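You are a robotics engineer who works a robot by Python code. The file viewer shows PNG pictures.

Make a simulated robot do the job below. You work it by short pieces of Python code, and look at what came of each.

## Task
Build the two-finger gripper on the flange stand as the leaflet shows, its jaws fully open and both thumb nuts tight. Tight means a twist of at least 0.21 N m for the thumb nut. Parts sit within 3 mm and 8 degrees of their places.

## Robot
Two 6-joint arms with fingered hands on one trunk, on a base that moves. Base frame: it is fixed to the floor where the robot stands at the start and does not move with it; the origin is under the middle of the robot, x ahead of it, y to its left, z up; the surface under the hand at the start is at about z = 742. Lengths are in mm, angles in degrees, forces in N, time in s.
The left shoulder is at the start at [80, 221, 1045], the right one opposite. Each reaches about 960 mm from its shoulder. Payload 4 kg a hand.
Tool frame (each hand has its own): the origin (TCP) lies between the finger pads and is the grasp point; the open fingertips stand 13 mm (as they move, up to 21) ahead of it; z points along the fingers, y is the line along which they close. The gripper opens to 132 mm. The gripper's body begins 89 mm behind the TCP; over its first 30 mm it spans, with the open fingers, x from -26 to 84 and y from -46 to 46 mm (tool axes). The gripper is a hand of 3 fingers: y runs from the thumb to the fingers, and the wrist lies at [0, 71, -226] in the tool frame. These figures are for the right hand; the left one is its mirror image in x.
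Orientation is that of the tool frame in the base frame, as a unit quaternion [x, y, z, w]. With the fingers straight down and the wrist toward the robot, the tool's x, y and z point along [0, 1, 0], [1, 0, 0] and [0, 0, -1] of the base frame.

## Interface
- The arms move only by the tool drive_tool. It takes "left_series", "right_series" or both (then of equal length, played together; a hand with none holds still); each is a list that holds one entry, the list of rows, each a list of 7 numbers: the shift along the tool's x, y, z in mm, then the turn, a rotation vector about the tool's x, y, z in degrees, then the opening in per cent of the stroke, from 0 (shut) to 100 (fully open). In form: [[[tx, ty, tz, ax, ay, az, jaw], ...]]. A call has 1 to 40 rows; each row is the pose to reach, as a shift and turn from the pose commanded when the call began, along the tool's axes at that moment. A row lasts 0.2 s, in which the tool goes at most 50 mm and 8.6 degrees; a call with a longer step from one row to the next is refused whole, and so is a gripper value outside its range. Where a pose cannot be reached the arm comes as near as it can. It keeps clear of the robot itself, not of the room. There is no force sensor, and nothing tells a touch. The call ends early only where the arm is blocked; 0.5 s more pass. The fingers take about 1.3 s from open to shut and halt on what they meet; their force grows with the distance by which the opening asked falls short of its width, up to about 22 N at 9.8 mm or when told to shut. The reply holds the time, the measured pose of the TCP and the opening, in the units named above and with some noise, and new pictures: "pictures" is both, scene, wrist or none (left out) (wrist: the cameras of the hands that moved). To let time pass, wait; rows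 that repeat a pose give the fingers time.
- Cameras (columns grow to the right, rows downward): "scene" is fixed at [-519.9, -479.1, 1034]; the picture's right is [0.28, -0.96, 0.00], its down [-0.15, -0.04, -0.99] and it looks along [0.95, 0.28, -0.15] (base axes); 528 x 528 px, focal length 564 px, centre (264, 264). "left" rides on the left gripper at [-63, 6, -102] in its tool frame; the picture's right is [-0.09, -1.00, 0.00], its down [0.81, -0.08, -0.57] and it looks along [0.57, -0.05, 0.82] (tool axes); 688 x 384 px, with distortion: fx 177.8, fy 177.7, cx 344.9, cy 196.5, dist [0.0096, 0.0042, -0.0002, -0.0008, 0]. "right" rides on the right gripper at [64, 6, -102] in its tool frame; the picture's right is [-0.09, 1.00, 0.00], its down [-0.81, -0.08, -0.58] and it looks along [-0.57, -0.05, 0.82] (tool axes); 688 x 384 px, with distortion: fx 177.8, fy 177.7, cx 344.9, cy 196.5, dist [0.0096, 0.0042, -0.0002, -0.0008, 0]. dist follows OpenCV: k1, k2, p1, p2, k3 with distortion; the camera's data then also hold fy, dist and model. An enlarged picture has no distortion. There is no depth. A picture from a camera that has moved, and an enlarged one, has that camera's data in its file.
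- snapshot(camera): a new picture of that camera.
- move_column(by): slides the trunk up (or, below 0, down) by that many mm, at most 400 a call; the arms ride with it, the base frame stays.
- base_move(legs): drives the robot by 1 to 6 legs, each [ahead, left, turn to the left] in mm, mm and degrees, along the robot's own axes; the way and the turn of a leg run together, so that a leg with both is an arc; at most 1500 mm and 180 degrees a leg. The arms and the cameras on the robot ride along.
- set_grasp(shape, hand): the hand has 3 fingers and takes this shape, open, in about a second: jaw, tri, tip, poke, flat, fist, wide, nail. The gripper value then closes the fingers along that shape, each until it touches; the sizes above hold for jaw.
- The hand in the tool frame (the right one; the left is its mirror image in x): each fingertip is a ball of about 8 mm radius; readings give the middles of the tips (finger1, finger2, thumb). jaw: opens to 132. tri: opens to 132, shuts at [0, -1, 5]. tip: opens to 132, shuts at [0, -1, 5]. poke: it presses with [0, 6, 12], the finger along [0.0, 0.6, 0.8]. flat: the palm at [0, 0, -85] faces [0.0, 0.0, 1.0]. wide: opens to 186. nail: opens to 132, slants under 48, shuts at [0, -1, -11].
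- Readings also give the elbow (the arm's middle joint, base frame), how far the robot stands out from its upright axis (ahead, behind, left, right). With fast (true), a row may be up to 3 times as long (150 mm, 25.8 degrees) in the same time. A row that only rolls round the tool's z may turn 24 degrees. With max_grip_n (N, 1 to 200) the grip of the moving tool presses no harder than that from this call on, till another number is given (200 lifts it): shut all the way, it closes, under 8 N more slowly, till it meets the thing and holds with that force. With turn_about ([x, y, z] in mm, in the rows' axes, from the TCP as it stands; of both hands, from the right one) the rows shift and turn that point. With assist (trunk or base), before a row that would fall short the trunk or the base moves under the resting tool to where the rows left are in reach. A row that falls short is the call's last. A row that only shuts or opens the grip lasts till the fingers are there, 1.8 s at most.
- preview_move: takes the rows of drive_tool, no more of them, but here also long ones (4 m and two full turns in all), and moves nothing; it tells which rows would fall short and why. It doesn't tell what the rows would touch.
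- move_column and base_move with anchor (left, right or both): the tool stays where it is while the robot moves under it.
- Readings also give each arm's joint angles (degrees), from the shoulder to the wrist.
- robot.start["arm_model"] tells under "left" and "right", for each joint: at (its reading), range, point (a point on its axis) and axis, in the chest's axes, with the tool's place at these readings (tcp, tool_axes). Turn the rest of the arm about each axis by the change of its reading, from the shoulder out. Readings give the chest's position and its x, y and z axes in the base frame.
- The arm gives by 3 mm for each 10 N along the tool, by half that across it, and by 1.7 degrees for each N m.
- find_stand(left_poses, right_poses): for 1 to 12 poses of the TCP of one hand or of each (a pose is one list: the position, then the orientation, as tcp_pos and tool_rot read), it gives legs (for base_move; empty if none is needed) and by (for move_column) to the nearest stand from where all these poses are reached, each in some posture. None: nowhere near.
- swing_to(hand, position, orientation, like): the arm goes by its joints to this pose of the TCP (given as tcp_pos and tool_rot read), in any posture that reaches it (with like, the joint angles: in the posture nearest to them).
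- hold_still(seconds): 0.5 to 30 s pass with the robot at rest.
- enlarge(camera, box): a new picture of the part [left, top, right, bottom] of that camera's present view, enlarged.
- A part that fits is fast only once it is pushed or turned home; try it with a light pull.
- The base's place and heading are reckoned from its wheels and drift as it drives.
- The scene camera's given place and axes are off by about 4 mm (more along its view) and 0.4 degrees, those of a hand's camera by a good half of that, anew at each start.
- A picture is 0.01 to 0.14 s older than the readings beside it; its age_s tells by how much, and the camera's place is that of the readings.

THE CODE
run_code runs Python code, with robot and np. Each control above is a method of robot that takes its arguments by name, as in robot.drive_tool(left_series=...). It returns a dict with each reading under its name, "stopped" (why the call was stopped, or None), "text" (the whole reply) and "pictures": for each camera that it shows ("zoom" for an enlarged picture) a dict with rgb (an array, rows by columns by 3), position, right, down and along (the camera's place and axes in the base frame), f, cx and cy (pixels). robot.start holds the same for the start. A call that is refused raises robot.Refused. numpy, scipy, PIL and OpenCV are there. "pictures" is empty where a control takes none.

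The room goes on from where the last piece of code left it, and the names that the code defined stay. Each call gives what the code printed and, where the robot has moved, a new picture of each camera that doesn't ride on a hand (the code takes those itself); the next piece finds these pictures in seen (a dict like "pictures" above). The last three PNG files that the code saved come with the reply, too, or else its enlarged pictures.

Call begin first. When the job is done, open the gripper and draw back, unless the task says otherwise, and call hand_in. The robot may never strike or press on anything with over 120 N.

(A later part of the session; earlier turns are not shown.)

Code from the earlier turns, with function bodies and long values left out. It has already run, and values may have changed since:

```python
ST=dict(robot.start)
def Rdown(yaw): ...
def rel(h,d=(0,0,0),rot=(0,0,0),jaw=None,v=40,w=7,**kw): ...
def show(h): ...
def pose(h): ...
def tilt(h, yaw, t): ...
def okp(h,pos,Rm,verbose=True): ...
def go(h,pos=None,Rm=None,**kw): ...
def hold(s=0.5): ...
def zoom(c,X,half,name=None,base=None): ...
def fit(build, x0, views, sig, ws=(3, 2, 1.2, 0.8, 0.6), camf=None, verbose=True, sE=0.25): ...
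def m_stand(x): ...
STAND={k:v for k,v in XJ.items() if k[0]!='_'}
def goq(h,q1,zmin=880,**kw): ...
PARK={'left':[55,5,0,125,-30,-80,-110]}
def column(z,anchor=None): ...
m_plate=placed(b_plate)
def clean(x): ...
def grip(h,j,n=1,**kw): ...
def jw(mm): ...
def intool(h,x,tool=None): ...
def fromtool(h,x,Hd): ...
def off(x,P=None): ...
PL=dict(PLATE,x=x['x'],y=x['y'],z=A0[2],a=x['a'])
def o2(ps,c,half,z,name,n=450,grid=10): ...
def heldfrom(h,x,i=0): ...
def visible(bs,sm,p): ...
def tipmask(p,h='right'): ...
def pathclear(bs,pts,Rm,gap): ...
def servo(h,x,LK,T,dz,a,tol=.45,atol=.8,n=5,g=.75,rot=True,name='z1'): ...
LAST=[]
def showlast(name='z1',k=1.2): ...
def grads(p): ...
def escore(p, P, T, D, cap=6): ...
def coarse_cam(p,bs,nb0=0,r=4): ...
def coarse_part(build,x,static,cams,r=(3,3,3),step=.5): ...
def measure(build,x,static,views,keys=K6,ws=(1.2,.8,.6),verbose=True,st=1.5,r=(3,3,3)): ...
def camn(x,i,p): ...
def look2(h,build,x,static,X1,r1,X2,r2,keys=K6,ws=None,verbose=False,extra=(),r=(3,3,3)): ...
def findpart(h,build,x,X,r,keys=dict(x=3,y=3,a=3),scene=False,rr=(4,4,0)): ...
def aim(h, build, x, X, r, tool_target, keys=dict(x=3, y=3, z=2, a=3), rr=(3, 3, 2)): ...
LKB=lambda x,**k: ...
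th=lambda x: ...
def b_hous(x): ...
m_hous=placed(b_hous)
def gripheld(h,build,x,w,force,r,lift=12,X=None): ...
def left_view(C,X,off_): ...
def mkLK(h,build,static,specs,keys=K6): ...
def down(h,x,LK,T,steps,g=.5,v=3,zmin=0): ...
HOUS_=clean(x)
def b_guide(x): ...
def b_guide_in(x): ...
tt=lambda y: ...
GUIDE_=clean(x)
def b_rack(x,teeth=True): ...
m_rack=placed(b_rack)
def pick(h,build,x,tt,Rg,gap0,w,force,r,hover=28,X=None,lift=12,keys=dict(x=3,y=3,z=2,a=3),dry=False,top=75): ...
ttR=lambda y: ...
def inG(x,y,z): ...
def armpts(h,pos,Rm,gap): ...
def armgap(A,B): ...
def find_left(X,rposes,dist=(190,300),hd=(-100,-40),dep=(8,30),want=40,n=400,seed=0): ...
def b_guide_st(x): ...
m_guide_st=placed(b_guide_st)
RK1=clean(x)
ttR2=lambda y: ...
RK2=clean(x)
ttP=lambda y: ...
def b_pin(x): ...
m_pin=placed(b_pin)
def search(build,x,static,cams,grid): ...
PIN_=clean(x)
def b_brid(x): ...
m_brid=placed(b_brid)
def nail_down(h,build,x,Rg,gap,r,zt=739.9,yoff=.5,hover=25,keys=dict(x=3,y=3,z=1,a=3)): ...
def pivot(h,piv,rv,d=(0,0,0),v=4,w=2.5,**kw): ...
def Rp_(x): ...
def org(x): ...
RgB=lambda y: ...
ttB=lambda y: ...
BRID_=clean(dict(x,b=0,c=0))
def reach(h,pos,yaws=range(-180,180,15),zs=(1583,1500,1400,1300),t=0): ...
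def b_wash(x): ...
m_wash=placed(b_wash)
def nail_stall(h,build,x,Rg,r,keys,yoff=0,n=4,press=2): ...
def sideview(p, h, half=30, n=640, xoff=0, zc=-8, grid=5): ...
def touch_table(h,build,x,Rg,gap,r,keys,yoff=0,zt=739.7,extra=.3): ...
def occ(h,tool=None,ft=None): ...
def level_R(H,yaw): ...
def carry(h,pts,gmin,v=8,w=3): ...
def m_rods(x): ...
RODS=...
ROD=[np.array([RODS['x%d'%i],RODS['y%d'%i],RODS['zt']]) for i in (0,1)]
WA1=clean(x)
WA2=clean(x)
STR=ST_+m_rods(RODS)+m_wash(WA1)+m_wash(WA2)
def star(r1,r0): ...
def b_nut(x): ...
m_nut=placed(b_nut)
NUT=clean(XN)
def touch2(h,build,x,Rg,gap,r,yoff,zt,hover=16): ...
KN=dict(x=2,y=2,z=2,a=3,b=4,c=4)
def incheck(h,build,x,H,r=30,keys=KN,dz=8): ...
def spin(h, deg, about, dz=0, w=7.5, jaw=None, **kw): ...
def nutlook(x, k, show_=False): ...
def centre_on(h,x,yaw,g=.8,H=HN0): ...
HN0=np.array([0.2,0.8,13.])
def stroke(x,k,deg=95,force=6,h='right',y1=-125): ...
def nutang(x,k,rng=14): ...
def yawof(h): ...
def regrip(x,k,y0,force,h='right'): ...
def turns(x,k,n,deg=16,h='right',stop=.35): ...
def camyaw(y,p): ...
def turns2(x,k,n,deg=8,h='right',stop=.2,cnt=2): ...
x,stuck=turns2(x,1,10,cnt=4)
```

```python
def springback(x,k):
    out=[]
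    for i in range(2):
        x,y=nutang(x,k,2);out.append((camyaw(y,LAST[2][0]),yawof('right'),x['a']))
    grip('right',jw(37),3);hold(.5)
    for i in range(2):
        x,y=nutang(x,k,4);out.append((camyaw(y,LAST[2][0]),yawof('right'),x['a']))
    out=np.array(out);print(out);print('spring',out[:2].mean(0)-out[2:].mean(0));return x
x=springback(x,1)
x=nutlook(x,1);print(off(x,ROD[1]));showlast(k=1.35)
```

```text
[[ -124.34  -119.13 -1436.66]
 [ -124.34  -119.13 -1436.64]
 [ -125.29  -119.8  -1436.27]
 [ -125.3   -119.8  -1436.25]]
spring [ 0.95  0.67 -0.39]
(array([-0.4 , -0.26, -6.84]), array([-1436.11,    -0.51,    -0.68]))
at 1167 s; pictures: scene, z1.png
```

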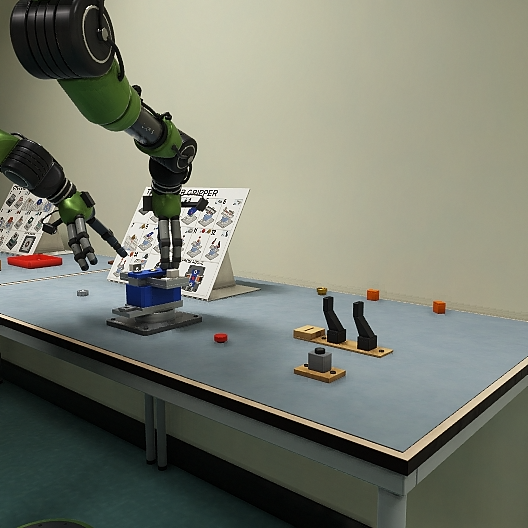

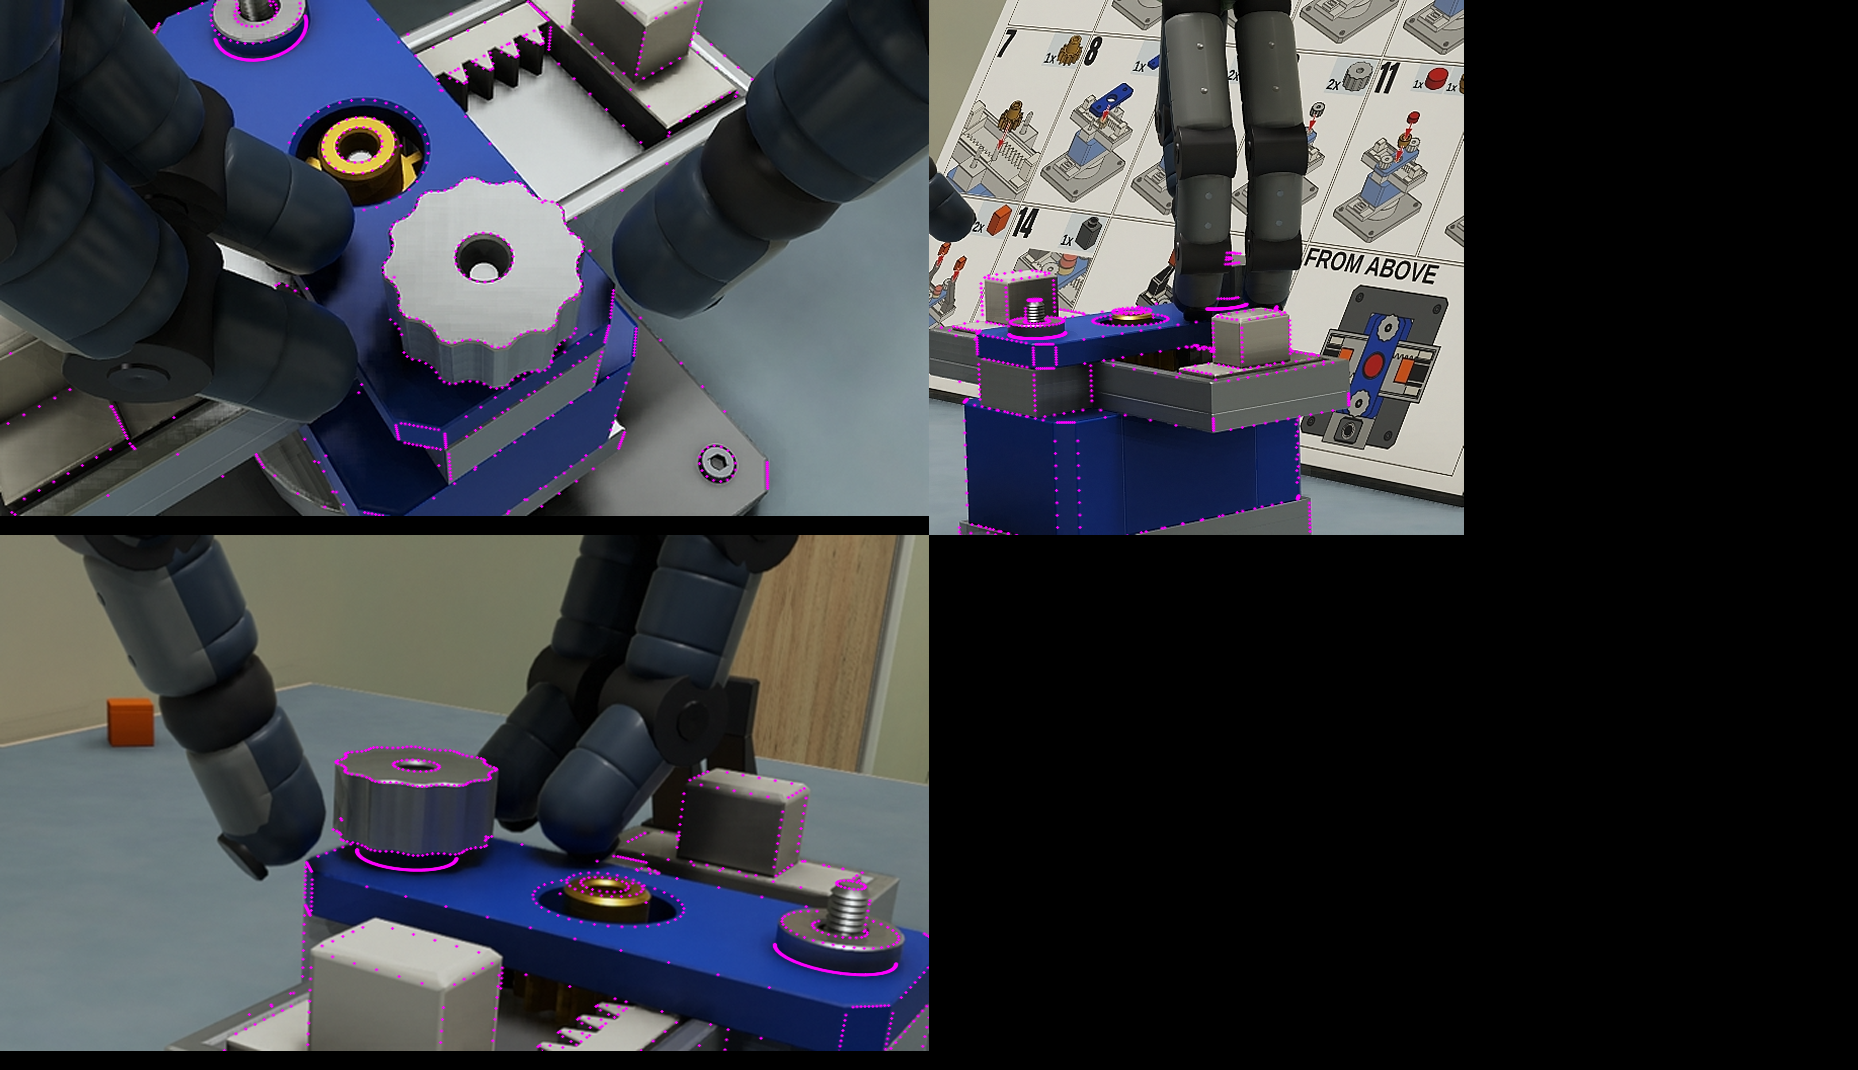

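```python
NU1=clean(x);STR=STR+m_nut(NU1)
rel('right',[0,0,45],v=12)
reach('right',[481,598,756],zs=(1450,1400,1350),yaws=range(-110,-20,10))
print(PARK)
```

```text
1450 [(-110, 11, 30, -28), (-100, 32, 32, -31), (-90, 30, 34, -35), (-80, 23, 37, -40)]
1400 [(-110, 7, 25, -41), (-100, 23, 26, -43), (-90, 38, 27, -47), (-80, 47, 29, -52), (-70, 43, 31, -57), (-60, 38, 34, -62), (-50, 30, 38, -66), (-40, 17, 45, -68)]
1350 [(-100, 19, 24, -52), (-90, 32, 25, -56), (-80, 44, 26, -60), (-70, 50, 28, -65), (-60, 45, 31, -70), (-50, 39, 33, -76), (-40, 35, 36, -80), (-30, 30, 40, -85)]
{'left': [68, 28, 0, 112, -30, -80, -110]}
at 1168 s; pictures: scene
```

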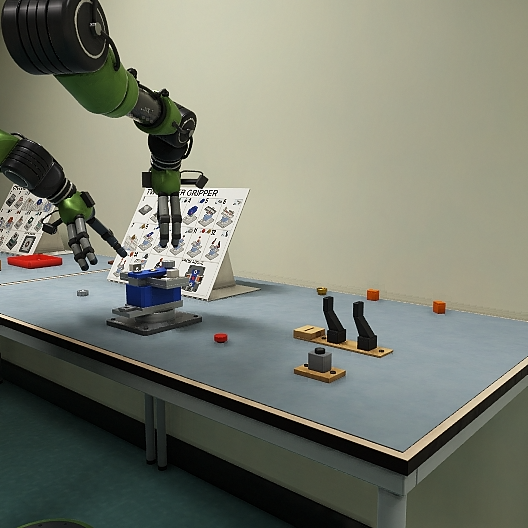

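```python
go('right',[480,230,1000],Rdown(-100),v=30)
go('left',[470,470,960],tilt('left',-130,5));go('left',[490,640,1060],tilt('left',-115,5));goq('left',PARK['left']);show('left')
go('right',[500,440,1010],Rdown(-85),v=30)
column(1480);go('right',[490,560,960],Rdown(-80),v=30);column(1400);show('right')
N2=np.array([481,598,748.])
go('right',[481,595,815],Rdown(-80),v=20);hold(.5);v=zoom('right',N2,35)
o2([v],N2[:2],28,753.4,'z2',n=600,grid=5)
```

```text
goq box [ 395.  639. 1064.] [ 547. 1128. 1364.]
left [ 396.25 1127.96 1364.5 ] yaw -43.1 z [0.38, 0.606, -0.698] gap 131.9 q [  68.2   27.9    0.   112.8  -29.5  -80.1 -110.7] t 1177.9
right [492.06 560.79 877.3 ] yaw -79.9 z [0.001, 0.003, -1.0] gap 35.6 q [-53.1  21.3   0.   82.4  28.8 -75.3 133. ] t 1185.2
at 1187 s; pictures: scene, z2.png
```

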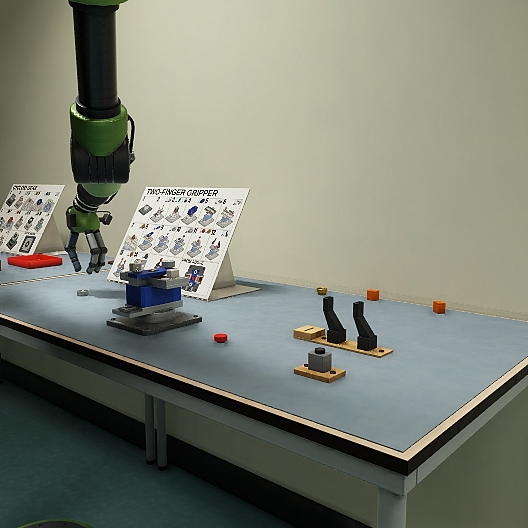

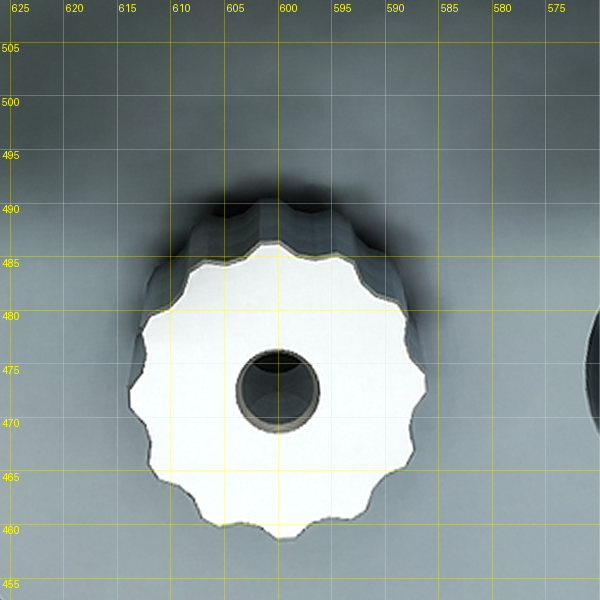

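```python
Rg=Rdown(-80)
go('right',[473,601,785],Rg,v=12)
xn=touch2('right',m_nut,dict(NUT,x=472.4,y=600,a=3.2),Rg,38,30,-1.8,756)
rel('right',[0,0,-.8],v=2)
grip('right',0,1,max_grip_n=6);print(ST['right_finger_gap'],ST['right_fingertips'],pose('right')[0])
rel('right',[0,0,9],v=8);hold(1);print(ST['right_finger_gap'],ST['right_fingertips'],pose('right')[0])
xn=findpart('right',m_nut,dict(xn,z=749.5,b=0,c=0),org(xn)+[0,0,16],30,KN,(2.5,2.5,2.5));Hn=intool('right',xn);print(Hn[0],Hn[1][:,2]);showlast()
```

```text
fit {'x': (472.69, 0.12), 'y': (599.85, 0.11), 'a': (2.99, 0.89)} n [159] med [0.14]
fit {'x': (471.41, 0.11), 'y': (599.91, 0.11), 'a': (3.19, 0.83)} n [161] med [0.1]
fit {'x': (471.66, 0.12), 'y': (599.26, 0.12), 'a': (3.29, 0.84)} n [160] med [0.13]
[471.66 600.08 757.5 ] [  0.4 -28.3   5.3]
[471.66 600.08 757.2 ] [  0.4 -28.3   5.3]
[471.62 600.17 757.1 ] [  0.4 -28.3   5.3]
[471.96 599.67 756.4 ] [ -0.5 -27.7   3.5]
fit {'x': (472.21, 0.32), 'y': (599.95, 0.1), 'a': (3.1, 0.78), 'z': (742.79, 0.59)} n [162] med [0.03]
[-0.06  2.06 -0.4 ] [ 0.27 -0.2  13.62]
20.6 [[12.0, 19.6, 4.6], [-11.9, 16.7, 5.4], [-0.8, -18.1, 4.7]] [471.75 600.12 756.3 ]
21.8 [[12.0, 19.6, 4.6], [-12.4, 18.3, 5.2], [-0.3, -18.6, 3.3]] [470.47 601.52 762.4 ]
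fit {'x': (472.11, 0.48), 'y': (599.49, 0.26), 'z': (748.28, 0.72), 'a': (1.7, 1.03), 'b': (-2.74, 1.03), 'c': (2.22, 1.41)} n [130] med [0.04]
[ 1.24  2.37 14.11] [-0.05  0.03 -1.  ]
at 1199 s; pictures: scene, z1.png
```

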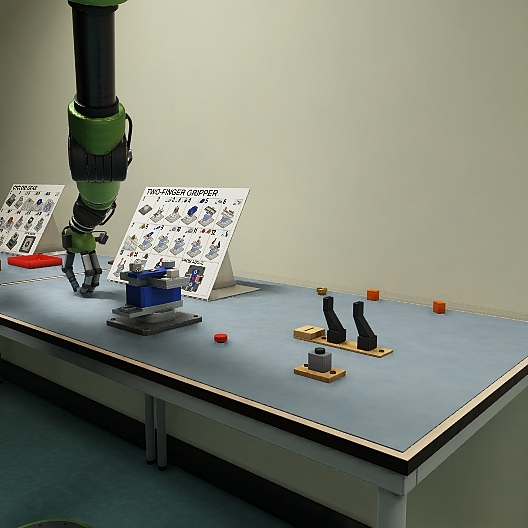

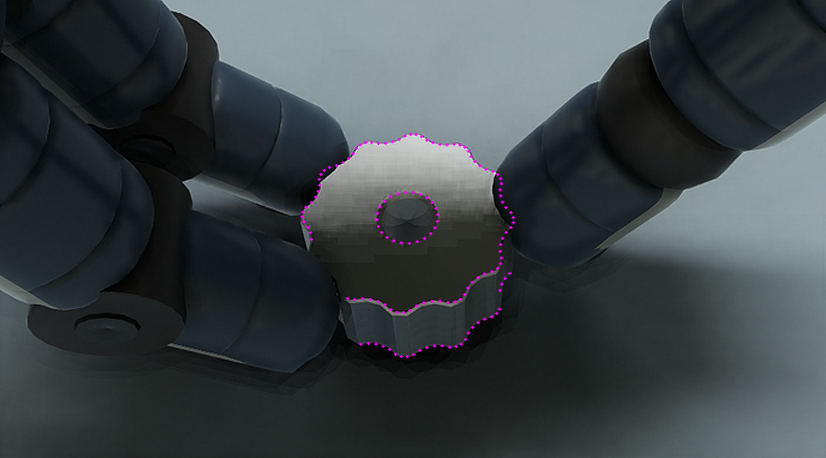

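```python
xn=clean(xn)
carry('right',[([470,520,768],Rdown(-80))],18);xn,Hn=incheck('right',m_nut,xn,Hn)
carry('right',[([460,440,770],Rdown(-80))],18);xn,Hn=incheck('right',m_nut,xn,Hn);showlast()
```

```text
at [470 520 768] gap 20.3
in hand [-0.58 -0.54 14.8 ] [-0.04  0.01 -1.  ] [[11.8, 19.0, 4.3], [-12.4, 16.6, 4.8], [-0.1, -18.7, 4.4]]
at [460 440 770] gap 20.3
in hand [ 1.5  -0.58 16.44] [-0.04  0.01 -1.  ] [[11.8, 19.0, 4.3], [-12.4, 16.6, 4.8], [-0.1, -18.7, 4.4]]
at 1204 s; pictures: scene, z1.png
```

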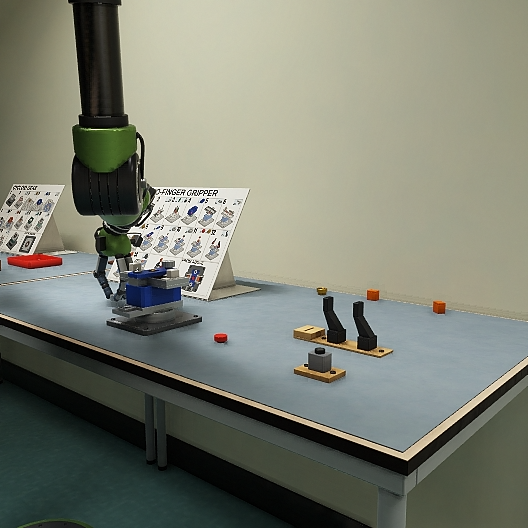

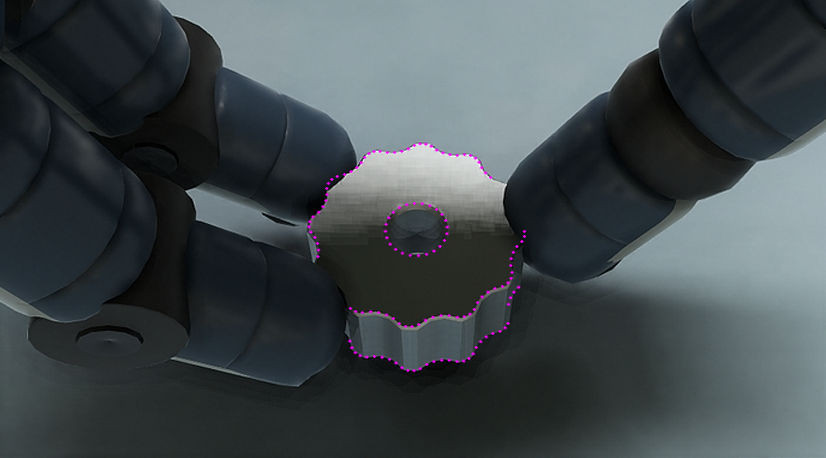

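```python
column(1500);carry('right',[([450,420,900],Rdown(-75))],18);column(1583);print(ST['right_finger_gap'])
xn,Hn=incheck('right',m_nut,xn,Hn)
Rn=level_R(Hn,-38)
carry('right',[([400,290,925],Rdown(-50)),(ROD[0]+[0,0,33],Rn)],18,v=10)
left_view([290,460,925],ROD[0]+[10,0,0],-8)
LK=mkLK('right',m_nut,STR,[('right',ROD[0]+[3,0,8],36),('scene',ROD[0]+[10,0,3],35),('left',ROD[0]+[10,0,3],35)],keys=KN)
x,f,vs=LK(fromtool('right',xn,Hn),verbose=True);print(off(x,ROD[0]),intool('right',x)[0]);showlast(k=1.35)
```

```text
at [450 420 900] gap 20.3
20.3
in hand [ 0.64  1.21 15.25] [-0.04  0.   -1.  ] [[11.8, 19.0, 4.3], [-12.4, 16.6, 4.8], [-0.1, -18.7, 4.4]]
at [400 290 925] gap 20.3
at [379. 243. 893.] gap 20.5
left [340.43 367.11 870.2 ] yaw -155.5 z [0.223, -0.481, -0.848] gap 131.9 q [-66.2 -37.8   0.   98.1 -60.6 -48.  -39.8] t 1223.8
fit {'x': (381.51, 0.2), 'y': (241.27, 0.19), 'z': (878.67, 0.09), 'a': (43.96, 0.96), 'b': (-0.54, 0.45), 'c': (-1.15, 0.51)} n [561, 1319, 1152] med [0.12, 0.19, 0.16]
  cam shifts [array([ 0.2 , -2.06, -1.76]), array([ 0.44, -0.35, -0.25]), array([-1.39, -0.11, -1.54])]
(array([ 2.11, -2.05, 19.06]), array([43.96, -0.54, -1.15])) [ 1.21  2.25 15.41]
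at 1224 s; pictures: scene, z1.png
```

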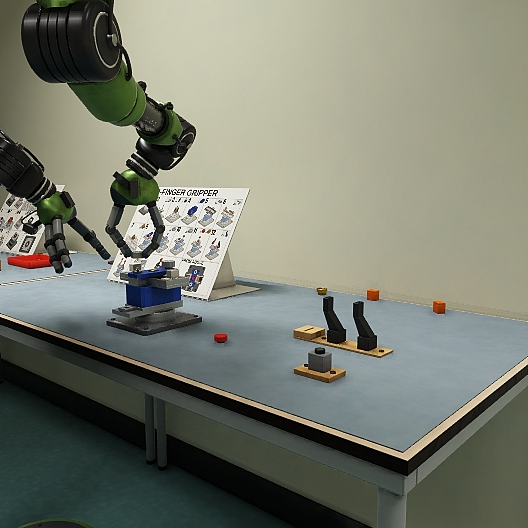

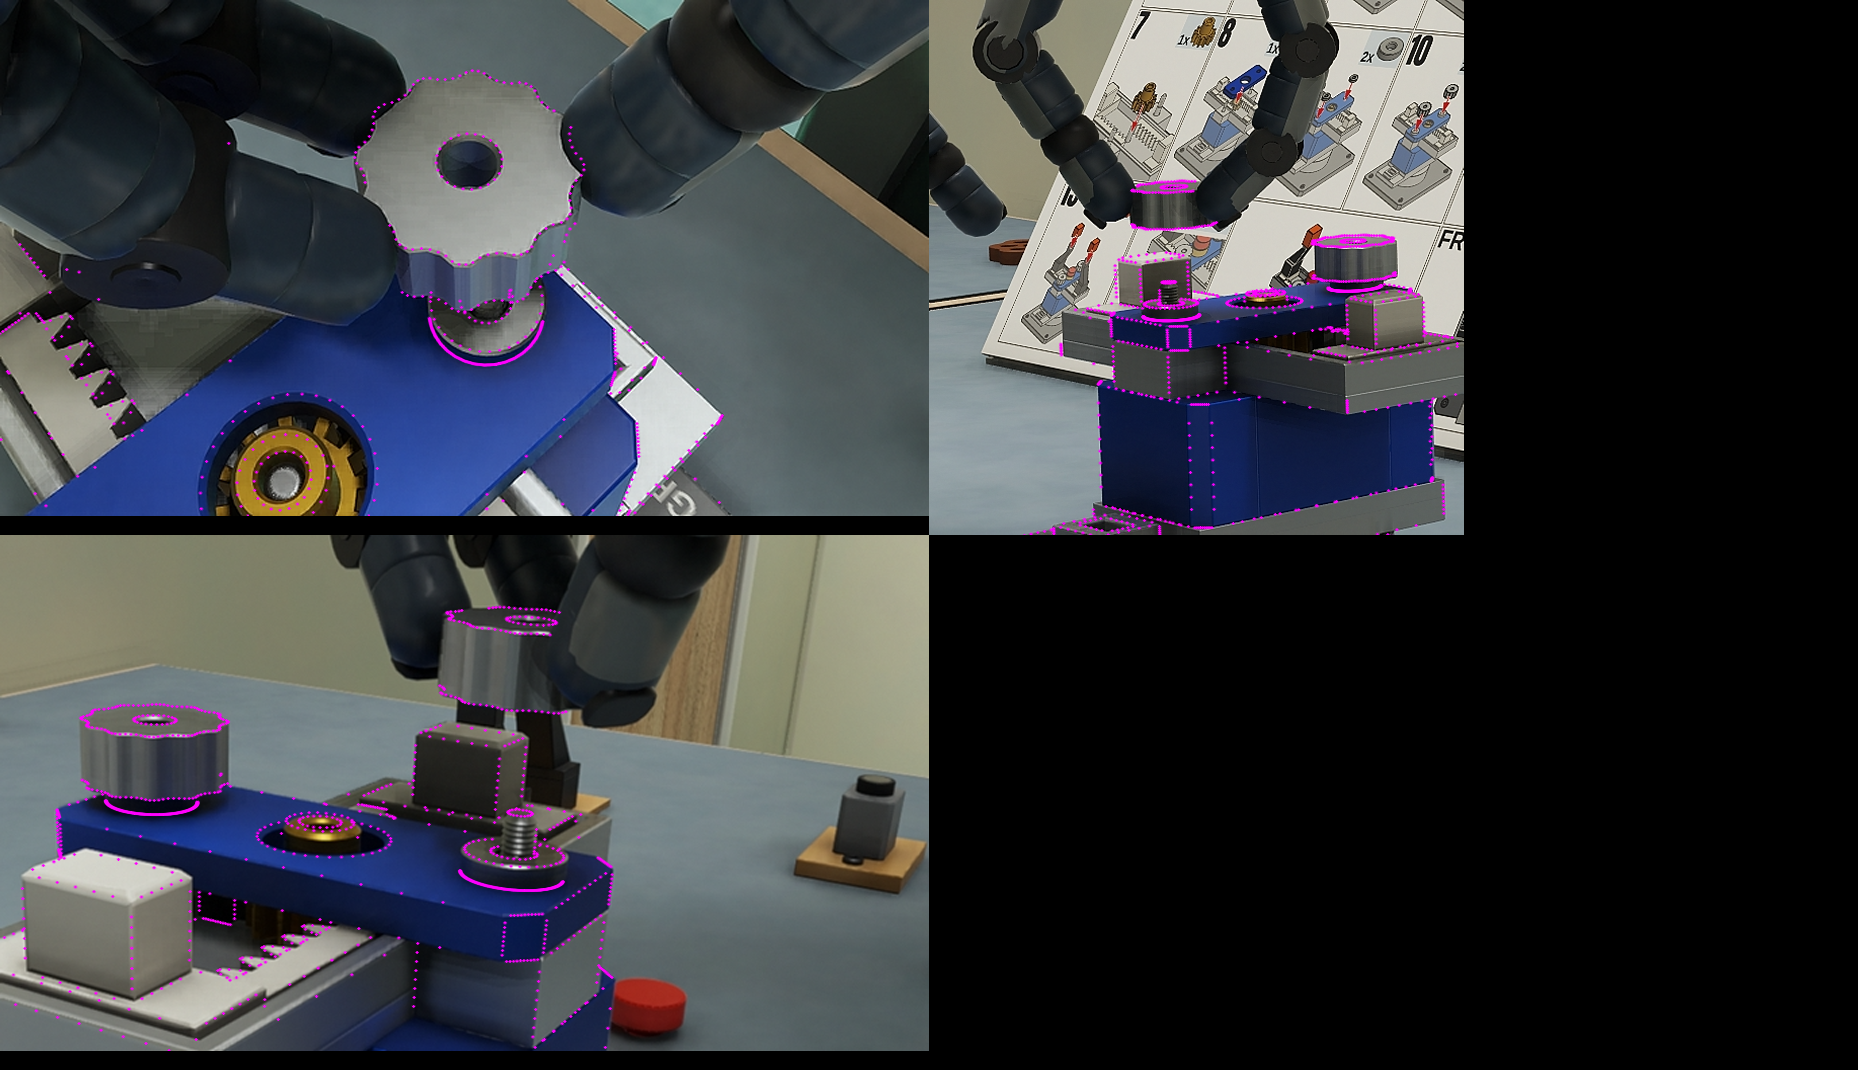

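```python
PARTS=dict(pl=[m_plate,PL],ho=[m_hous,HOUS_],gu=[m_guide_st,GUIDE_],r1=[m_rack,RK1],r2=[m_rack,RK2],br=[m_brid,BRID_],w1=[m_wash,WA1],w2=[m_wash,WA2],n1=[m_nut,NU1])
def static_all(y=None):
    bs=m_stand(STAND)+m_pin(PIN_)[:4]
    for k,(m,p) in PARTS.items():
        q=dict(p)
        if y is not None:
            for a in 'xyza': q[a]=p[a]+y.get(k+a,0)
        bs=bs+m(q)
    r=dict(RODS)
    if y is not None:
        for a in ('x0','y0','x1','y1'): r[a]=r[a]+y.get('rod'+a,0)
    return bs+m_rods(r)
def refit_static(vs,x=None,extra=[],free=None,apply=True):
    y={};sg={}
    for k in (free or PARTS):
        for a,s in (('x',.8),('y',1.2 if k in('r1','r2') else .8),('a',.7),('z',.3)):
            if k in('w1','w2') and a=='a': continue
            y[k+a]=0;sg[k+a]=s*(.4 if k=='pl' else 1)
    for a in ('x0','y0','x1','y1'): y['rod'+a]=0;sg['rod'+a]=.5
    for i,p in enumerate(vs):
        for k in 'xyz': y[f'_{i}{k}']=x.get(f'_{i}{k}',0) if x else 0;sg[f'_{i}{k}']=1
        if p['cam']!='scene':
            for k in 'abc': y[f'_{i}{k}']=x.get(f'_{i}{k}',0) if x else 0;sg[f'_{i}{k}']=.15
    ghost=[dict(b,top=False,bot=False,vert=False) for b in extra];f=lambda y: static_all(y)+ghost
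    y=fit(f,y,vs,sg,ws=(1.5,1,.7),camf=camn,verbose=False)
    for k in (free or PARTS): print(k,[round(float(y.get(k+a,0)),2) for a in 'xyza'])
    print('rods',[round(float(y['rod'+a]),2) for a in ('x0','y0','x1','y1')]);LAST[:]=[f,y,vs];return y
import time;t0=time.time()
ys=refit_static(vs,x,m_nut(x));showlast(k=1.35);print(time.time()-t0)
```

```text
pl [0.08, 0.14, -0.0, -0.25]
ho [0.16, -0.02, 0.08, -0.5]
gu [-0.02, -0.32, 0.23, -0.44]
r1 [0.46, -0.64, -0.09, -0.32]
r2 [-0.11, 0.39, 0.09, -0.3]
br [0.2, 0.21, 0.02, -0.71]
w1 [0.08, 0.78, 0.08, 0.0]
w2 [-0.01, -0.02, -0.02, 0.0]
n1 [0.5, -0.53, -0.38, 0.08]
rods [0.06, -0.03, -0.0, 0.0]
36.3882520198822
at 1224 s; pictures: z1.png
```

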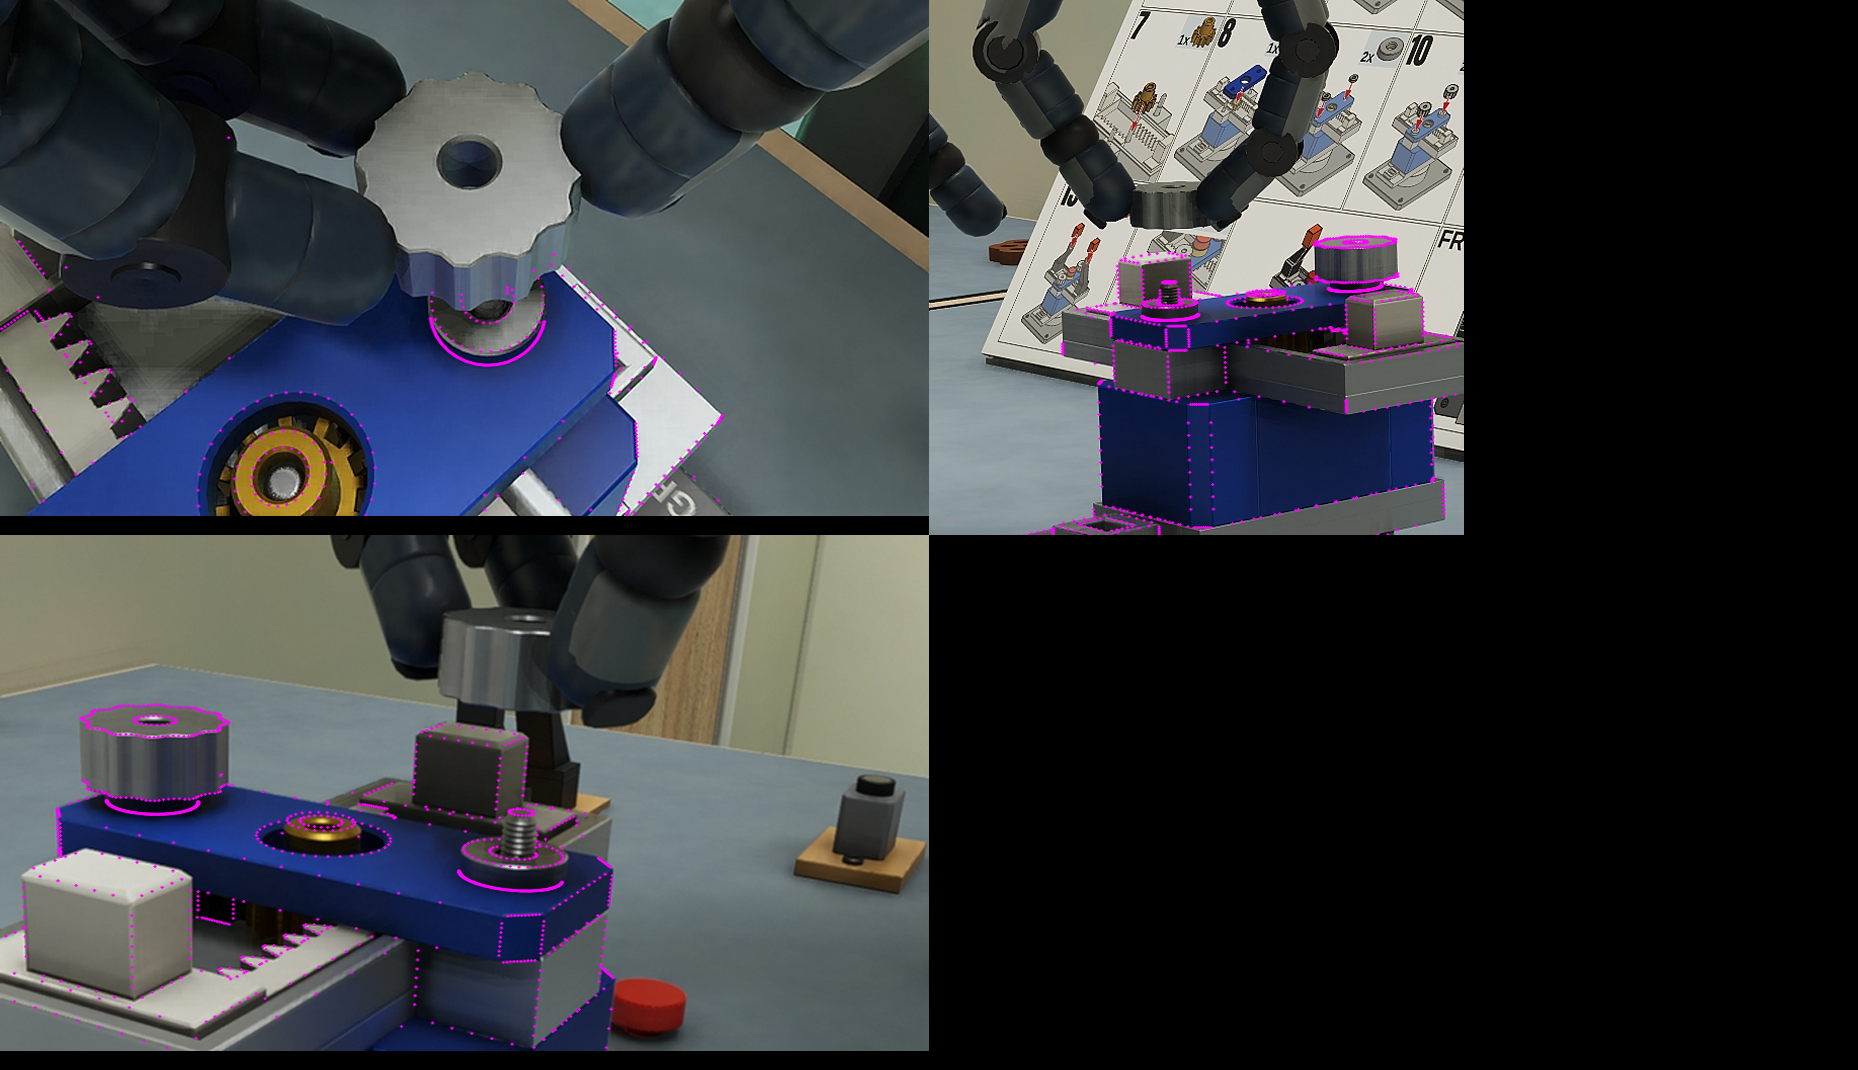

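```python
def apply_static(y):
    global STR
    for k,(m,p) in PARTS.items():
        PARTS[k][1]=dict(p,**{a:p[a]+y.get(k+a,0) for a in 'xyza'})
    for a in ('x0','y0','x1','y1'): RODS[a]+=y.get('rod'+a,0)
    STR=static_all()
apply_static(ys)
LK=mkLK('right',m_nut,STR,[('right',ROD[0]+[3,0,8],36),('scene',ROD[0]+[10,0,3],35),('left',ROD[0]+[10,0,3],35)],keys=KN)
x=servo('right',clean(x),LK,ROD[0],3,x['a'],tol=.45,atol=1.3,rot=True,g=.6)
x=down('right',x,LK,ROD[0],[2,2,1.5,1.5,1.2],zmin=-7);showlast(k=1.35);print(ST['right_fingertips'])
```

```text
servo [-0.42  1.85  1.41] [43.62 -0.34  0.22]
servo [0.35 0.36 3.5 ] [43.92 -0.2   0.04]
servo [0.62 0.51 2.58] [43.78 -0.05  0.19]
servo [0.71 0.51 2.89] [43.87 -0.28  0.01]
servo [0.49 0.34 3.08] [43.86 -0.35  0.06]
down 2 [-0.71 -0.65  0.86] [43.85 -0.29 -0.08] tcp [376.54 242.13 876.5 ] gap 20.8
down 2 [ 0.49 -0.76 -0.63] [43.89 -0.57  0.03] tcp [378.28 243.13 874.  ] gap 20.8
down 1.5 [-0.05  0.08 -3.11] [43.95 -0.35  0.16] tcp [377.03 243.23 872.6 ] gap 20.8
down 1.5 [-0.04  0.11 -3.13] [44.07 -0.36  0.15] tcp [377.03 243.23 872.4 ] gap 20.9
down 1.2 [-0.05  0.12 -3.11] [43.94 -0.4   0.16] tcp [377.03 243.23 872.2 ] gap 20.9
[[11.9, 19.1, 3.3], [-12.4, 15.8, 5.5], [-0.1, -18.7, 4.4]]
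at 1231 s; pictures: scene, z1.png
```

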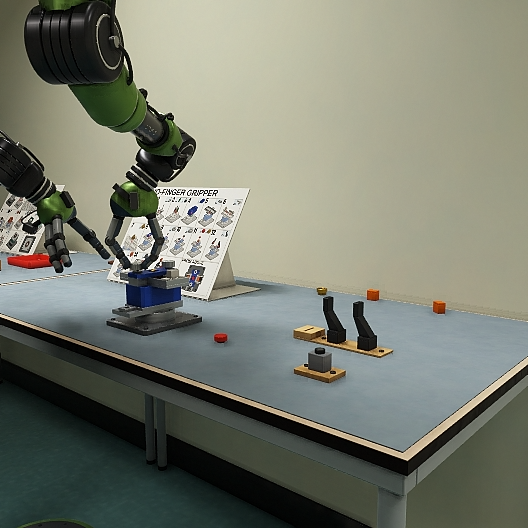

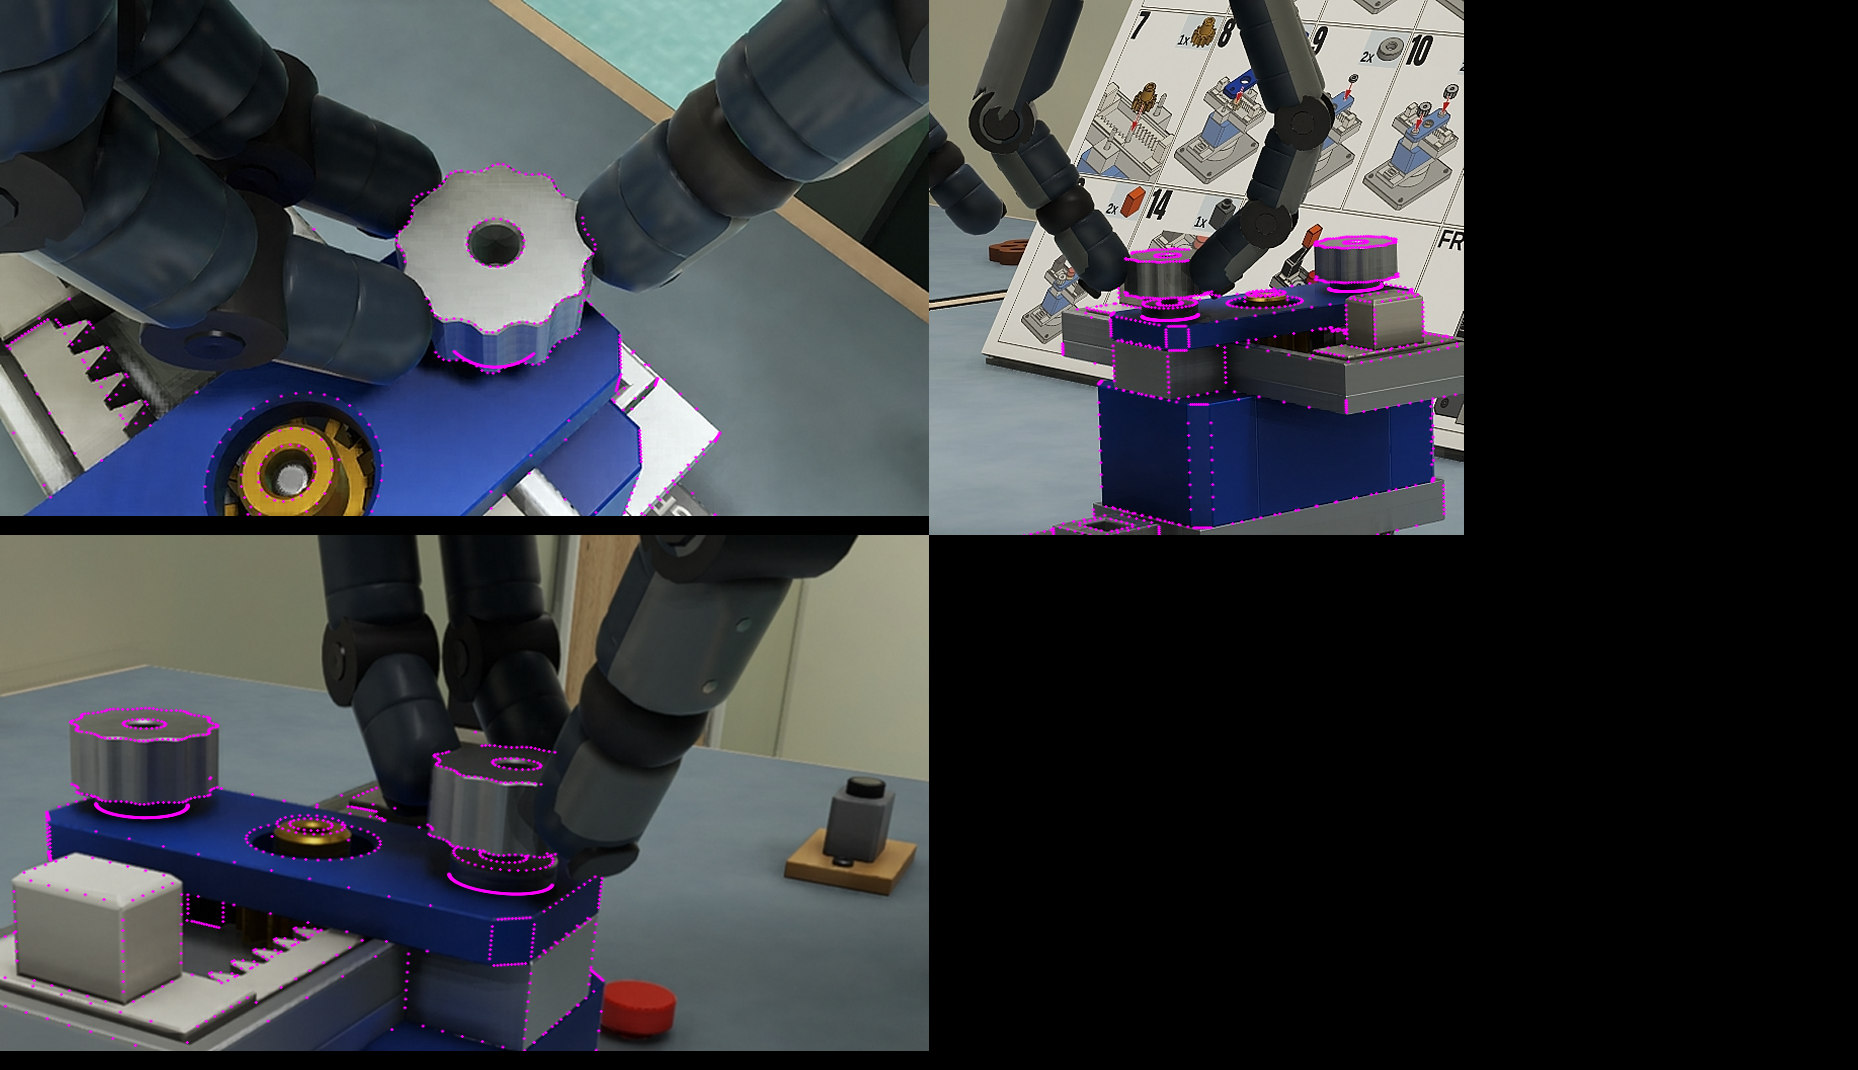

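```python
print(okp('right',pose('right')[0],Rdown(-122)),okp('right',pose('right')[0],Rdown(-25)))
for i in range(2):
    pivot('right',ROD[0],[0,0,-41],[0,0,-.15],v=4,w=7)
    x=nutlook(dict(x,a=x['a']-41),0);print(off(x,ROD[0]),ST['right_finger_gap'])
for i in range(3): x,tn=stroke(x,0,deg=95,y1=-120)
showlast(k=1.35)
```

```text
True True
(array([-0.26,  0.26, -3.27]), array([ 4.67, -0.77,  0.15])) 20.8
(array([-0.29,  0.45, -3.27]), array([-35.96,  -0.54,  -0.06])) 20.8
inhand [-0.75 -0.43 12.91] gap 19.8 19.3 turned 93.5 [-0.44  0.52 -3.52] [-129.21    0.03    0.67]
inhand [ 0.1  -0.58 13.95] gap 21.5 20.9 turned 91.2 [-0.25  0.34 -3.78] [-220.03    0.74    0.07]
inhand [-0.47  2.65 11.75] gap 22.4 21.6 turned 91.5 [-0.15  0.1  -4.1 ] [-311.43   -0.35   -0.71]
at 1261 s; pictures: scene, z1.png
```

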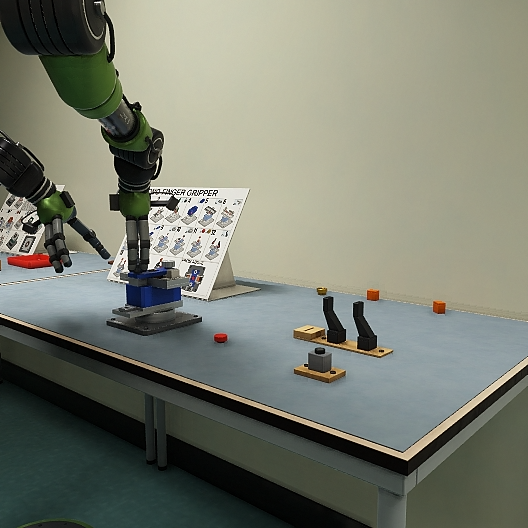

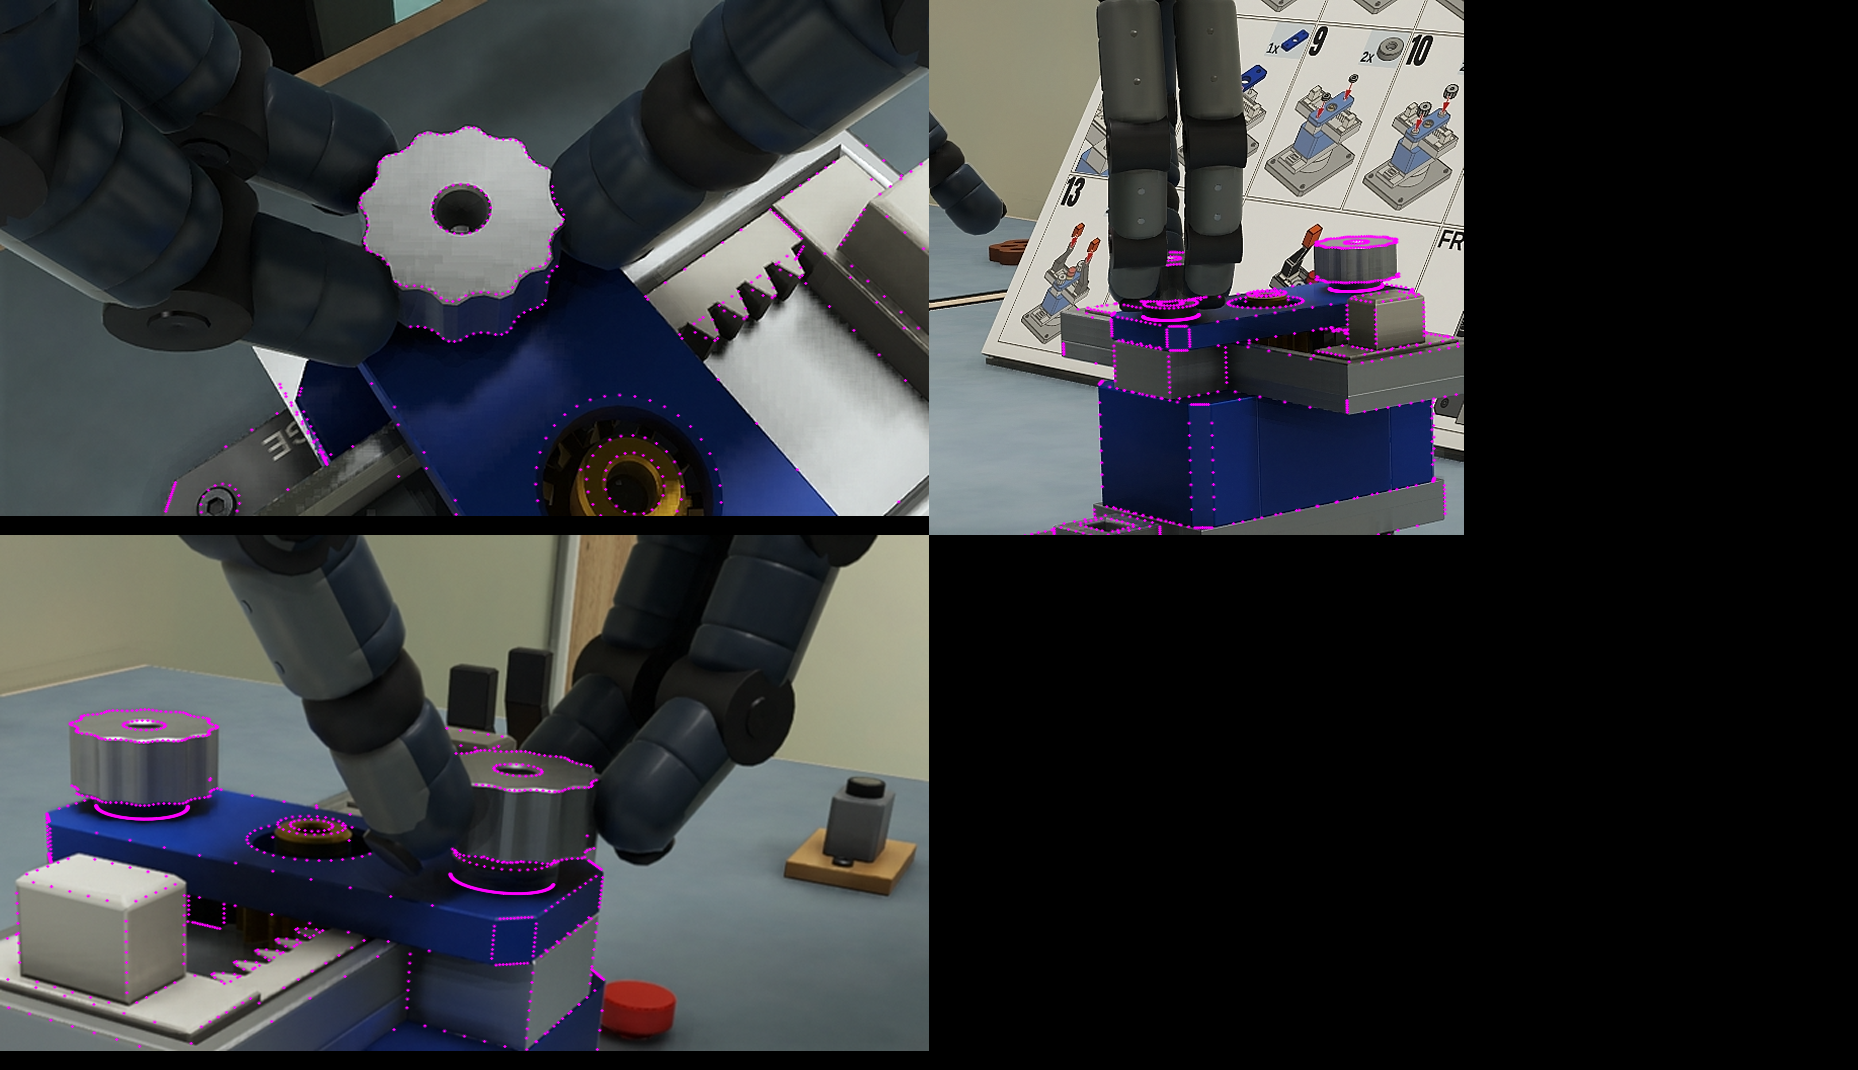

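```python
for i in range(10):
    x,tn=stroke(x,0,deg=95,y1=-120)
    if abs(tn-91)>9: break
showlast(k=1.35)
```

```text
inhand [ 0.75  3.16 12.6 ] gap 20.8 20.5 turned 90.2 [-0.17  0.25 -4.32] [-401.33   -0.8    -0.  ]
inhand [ 0.21 -0.87 12.73] gap 20.9 20.4 turned 91.9 [-0.14  0.31 -4.57] [-493.19   -0.05    0.68]
inhand [ 0.15  0.95 12.82] gap 18.8 19.3 turned 91.0 [-0.02  0.3  -4.79] [-583.83    0.58    0.18]
inhand [ 1.93  0.75 13.07] gap 23.6 21.4 turned 90.6 [-0.16  0.37 -5.04] [-674.21   -0.02   -0.63]
inhand [-1.19 -0.37 12.28] gap 18.6 17.8 turned 90.7 [-0.14  0.35 -5.29] [-764.73   -0.7    -0.12]
inhand [-0.46  1.23 14.21] gap 19.3 19.1 turned 90.9 [-0.03  0.25 -5.56] [-855.47    0.04    0.65]
inhand [ 1.72  1.05 13.31] gap 21.0 20.9 turned 90.1 [-0.18  0.33 -5.75] [-945.37    0.56    0.17]
inhand [-1.44  2.11 12.15] gap 20.4 19.4 turned 90.9 [ 0.16 -0.04 -5.44] [-1036.1      0.63    -0.38]
inhand [-1.04 -0.8  11.37] gap 19.8 20.1 turned 89.9 [ 0.04  0.3  -6.37] [-1125.98    -0.6     -0.02]
inhand [ 1.35  0.35 14.41] gap 22.1 20.9 turned 88.2 [-0.11  0.15 -6.6 ] [-1214.09     0.08     0.52]
at 1346 s; pictures: scene, z1.png
```

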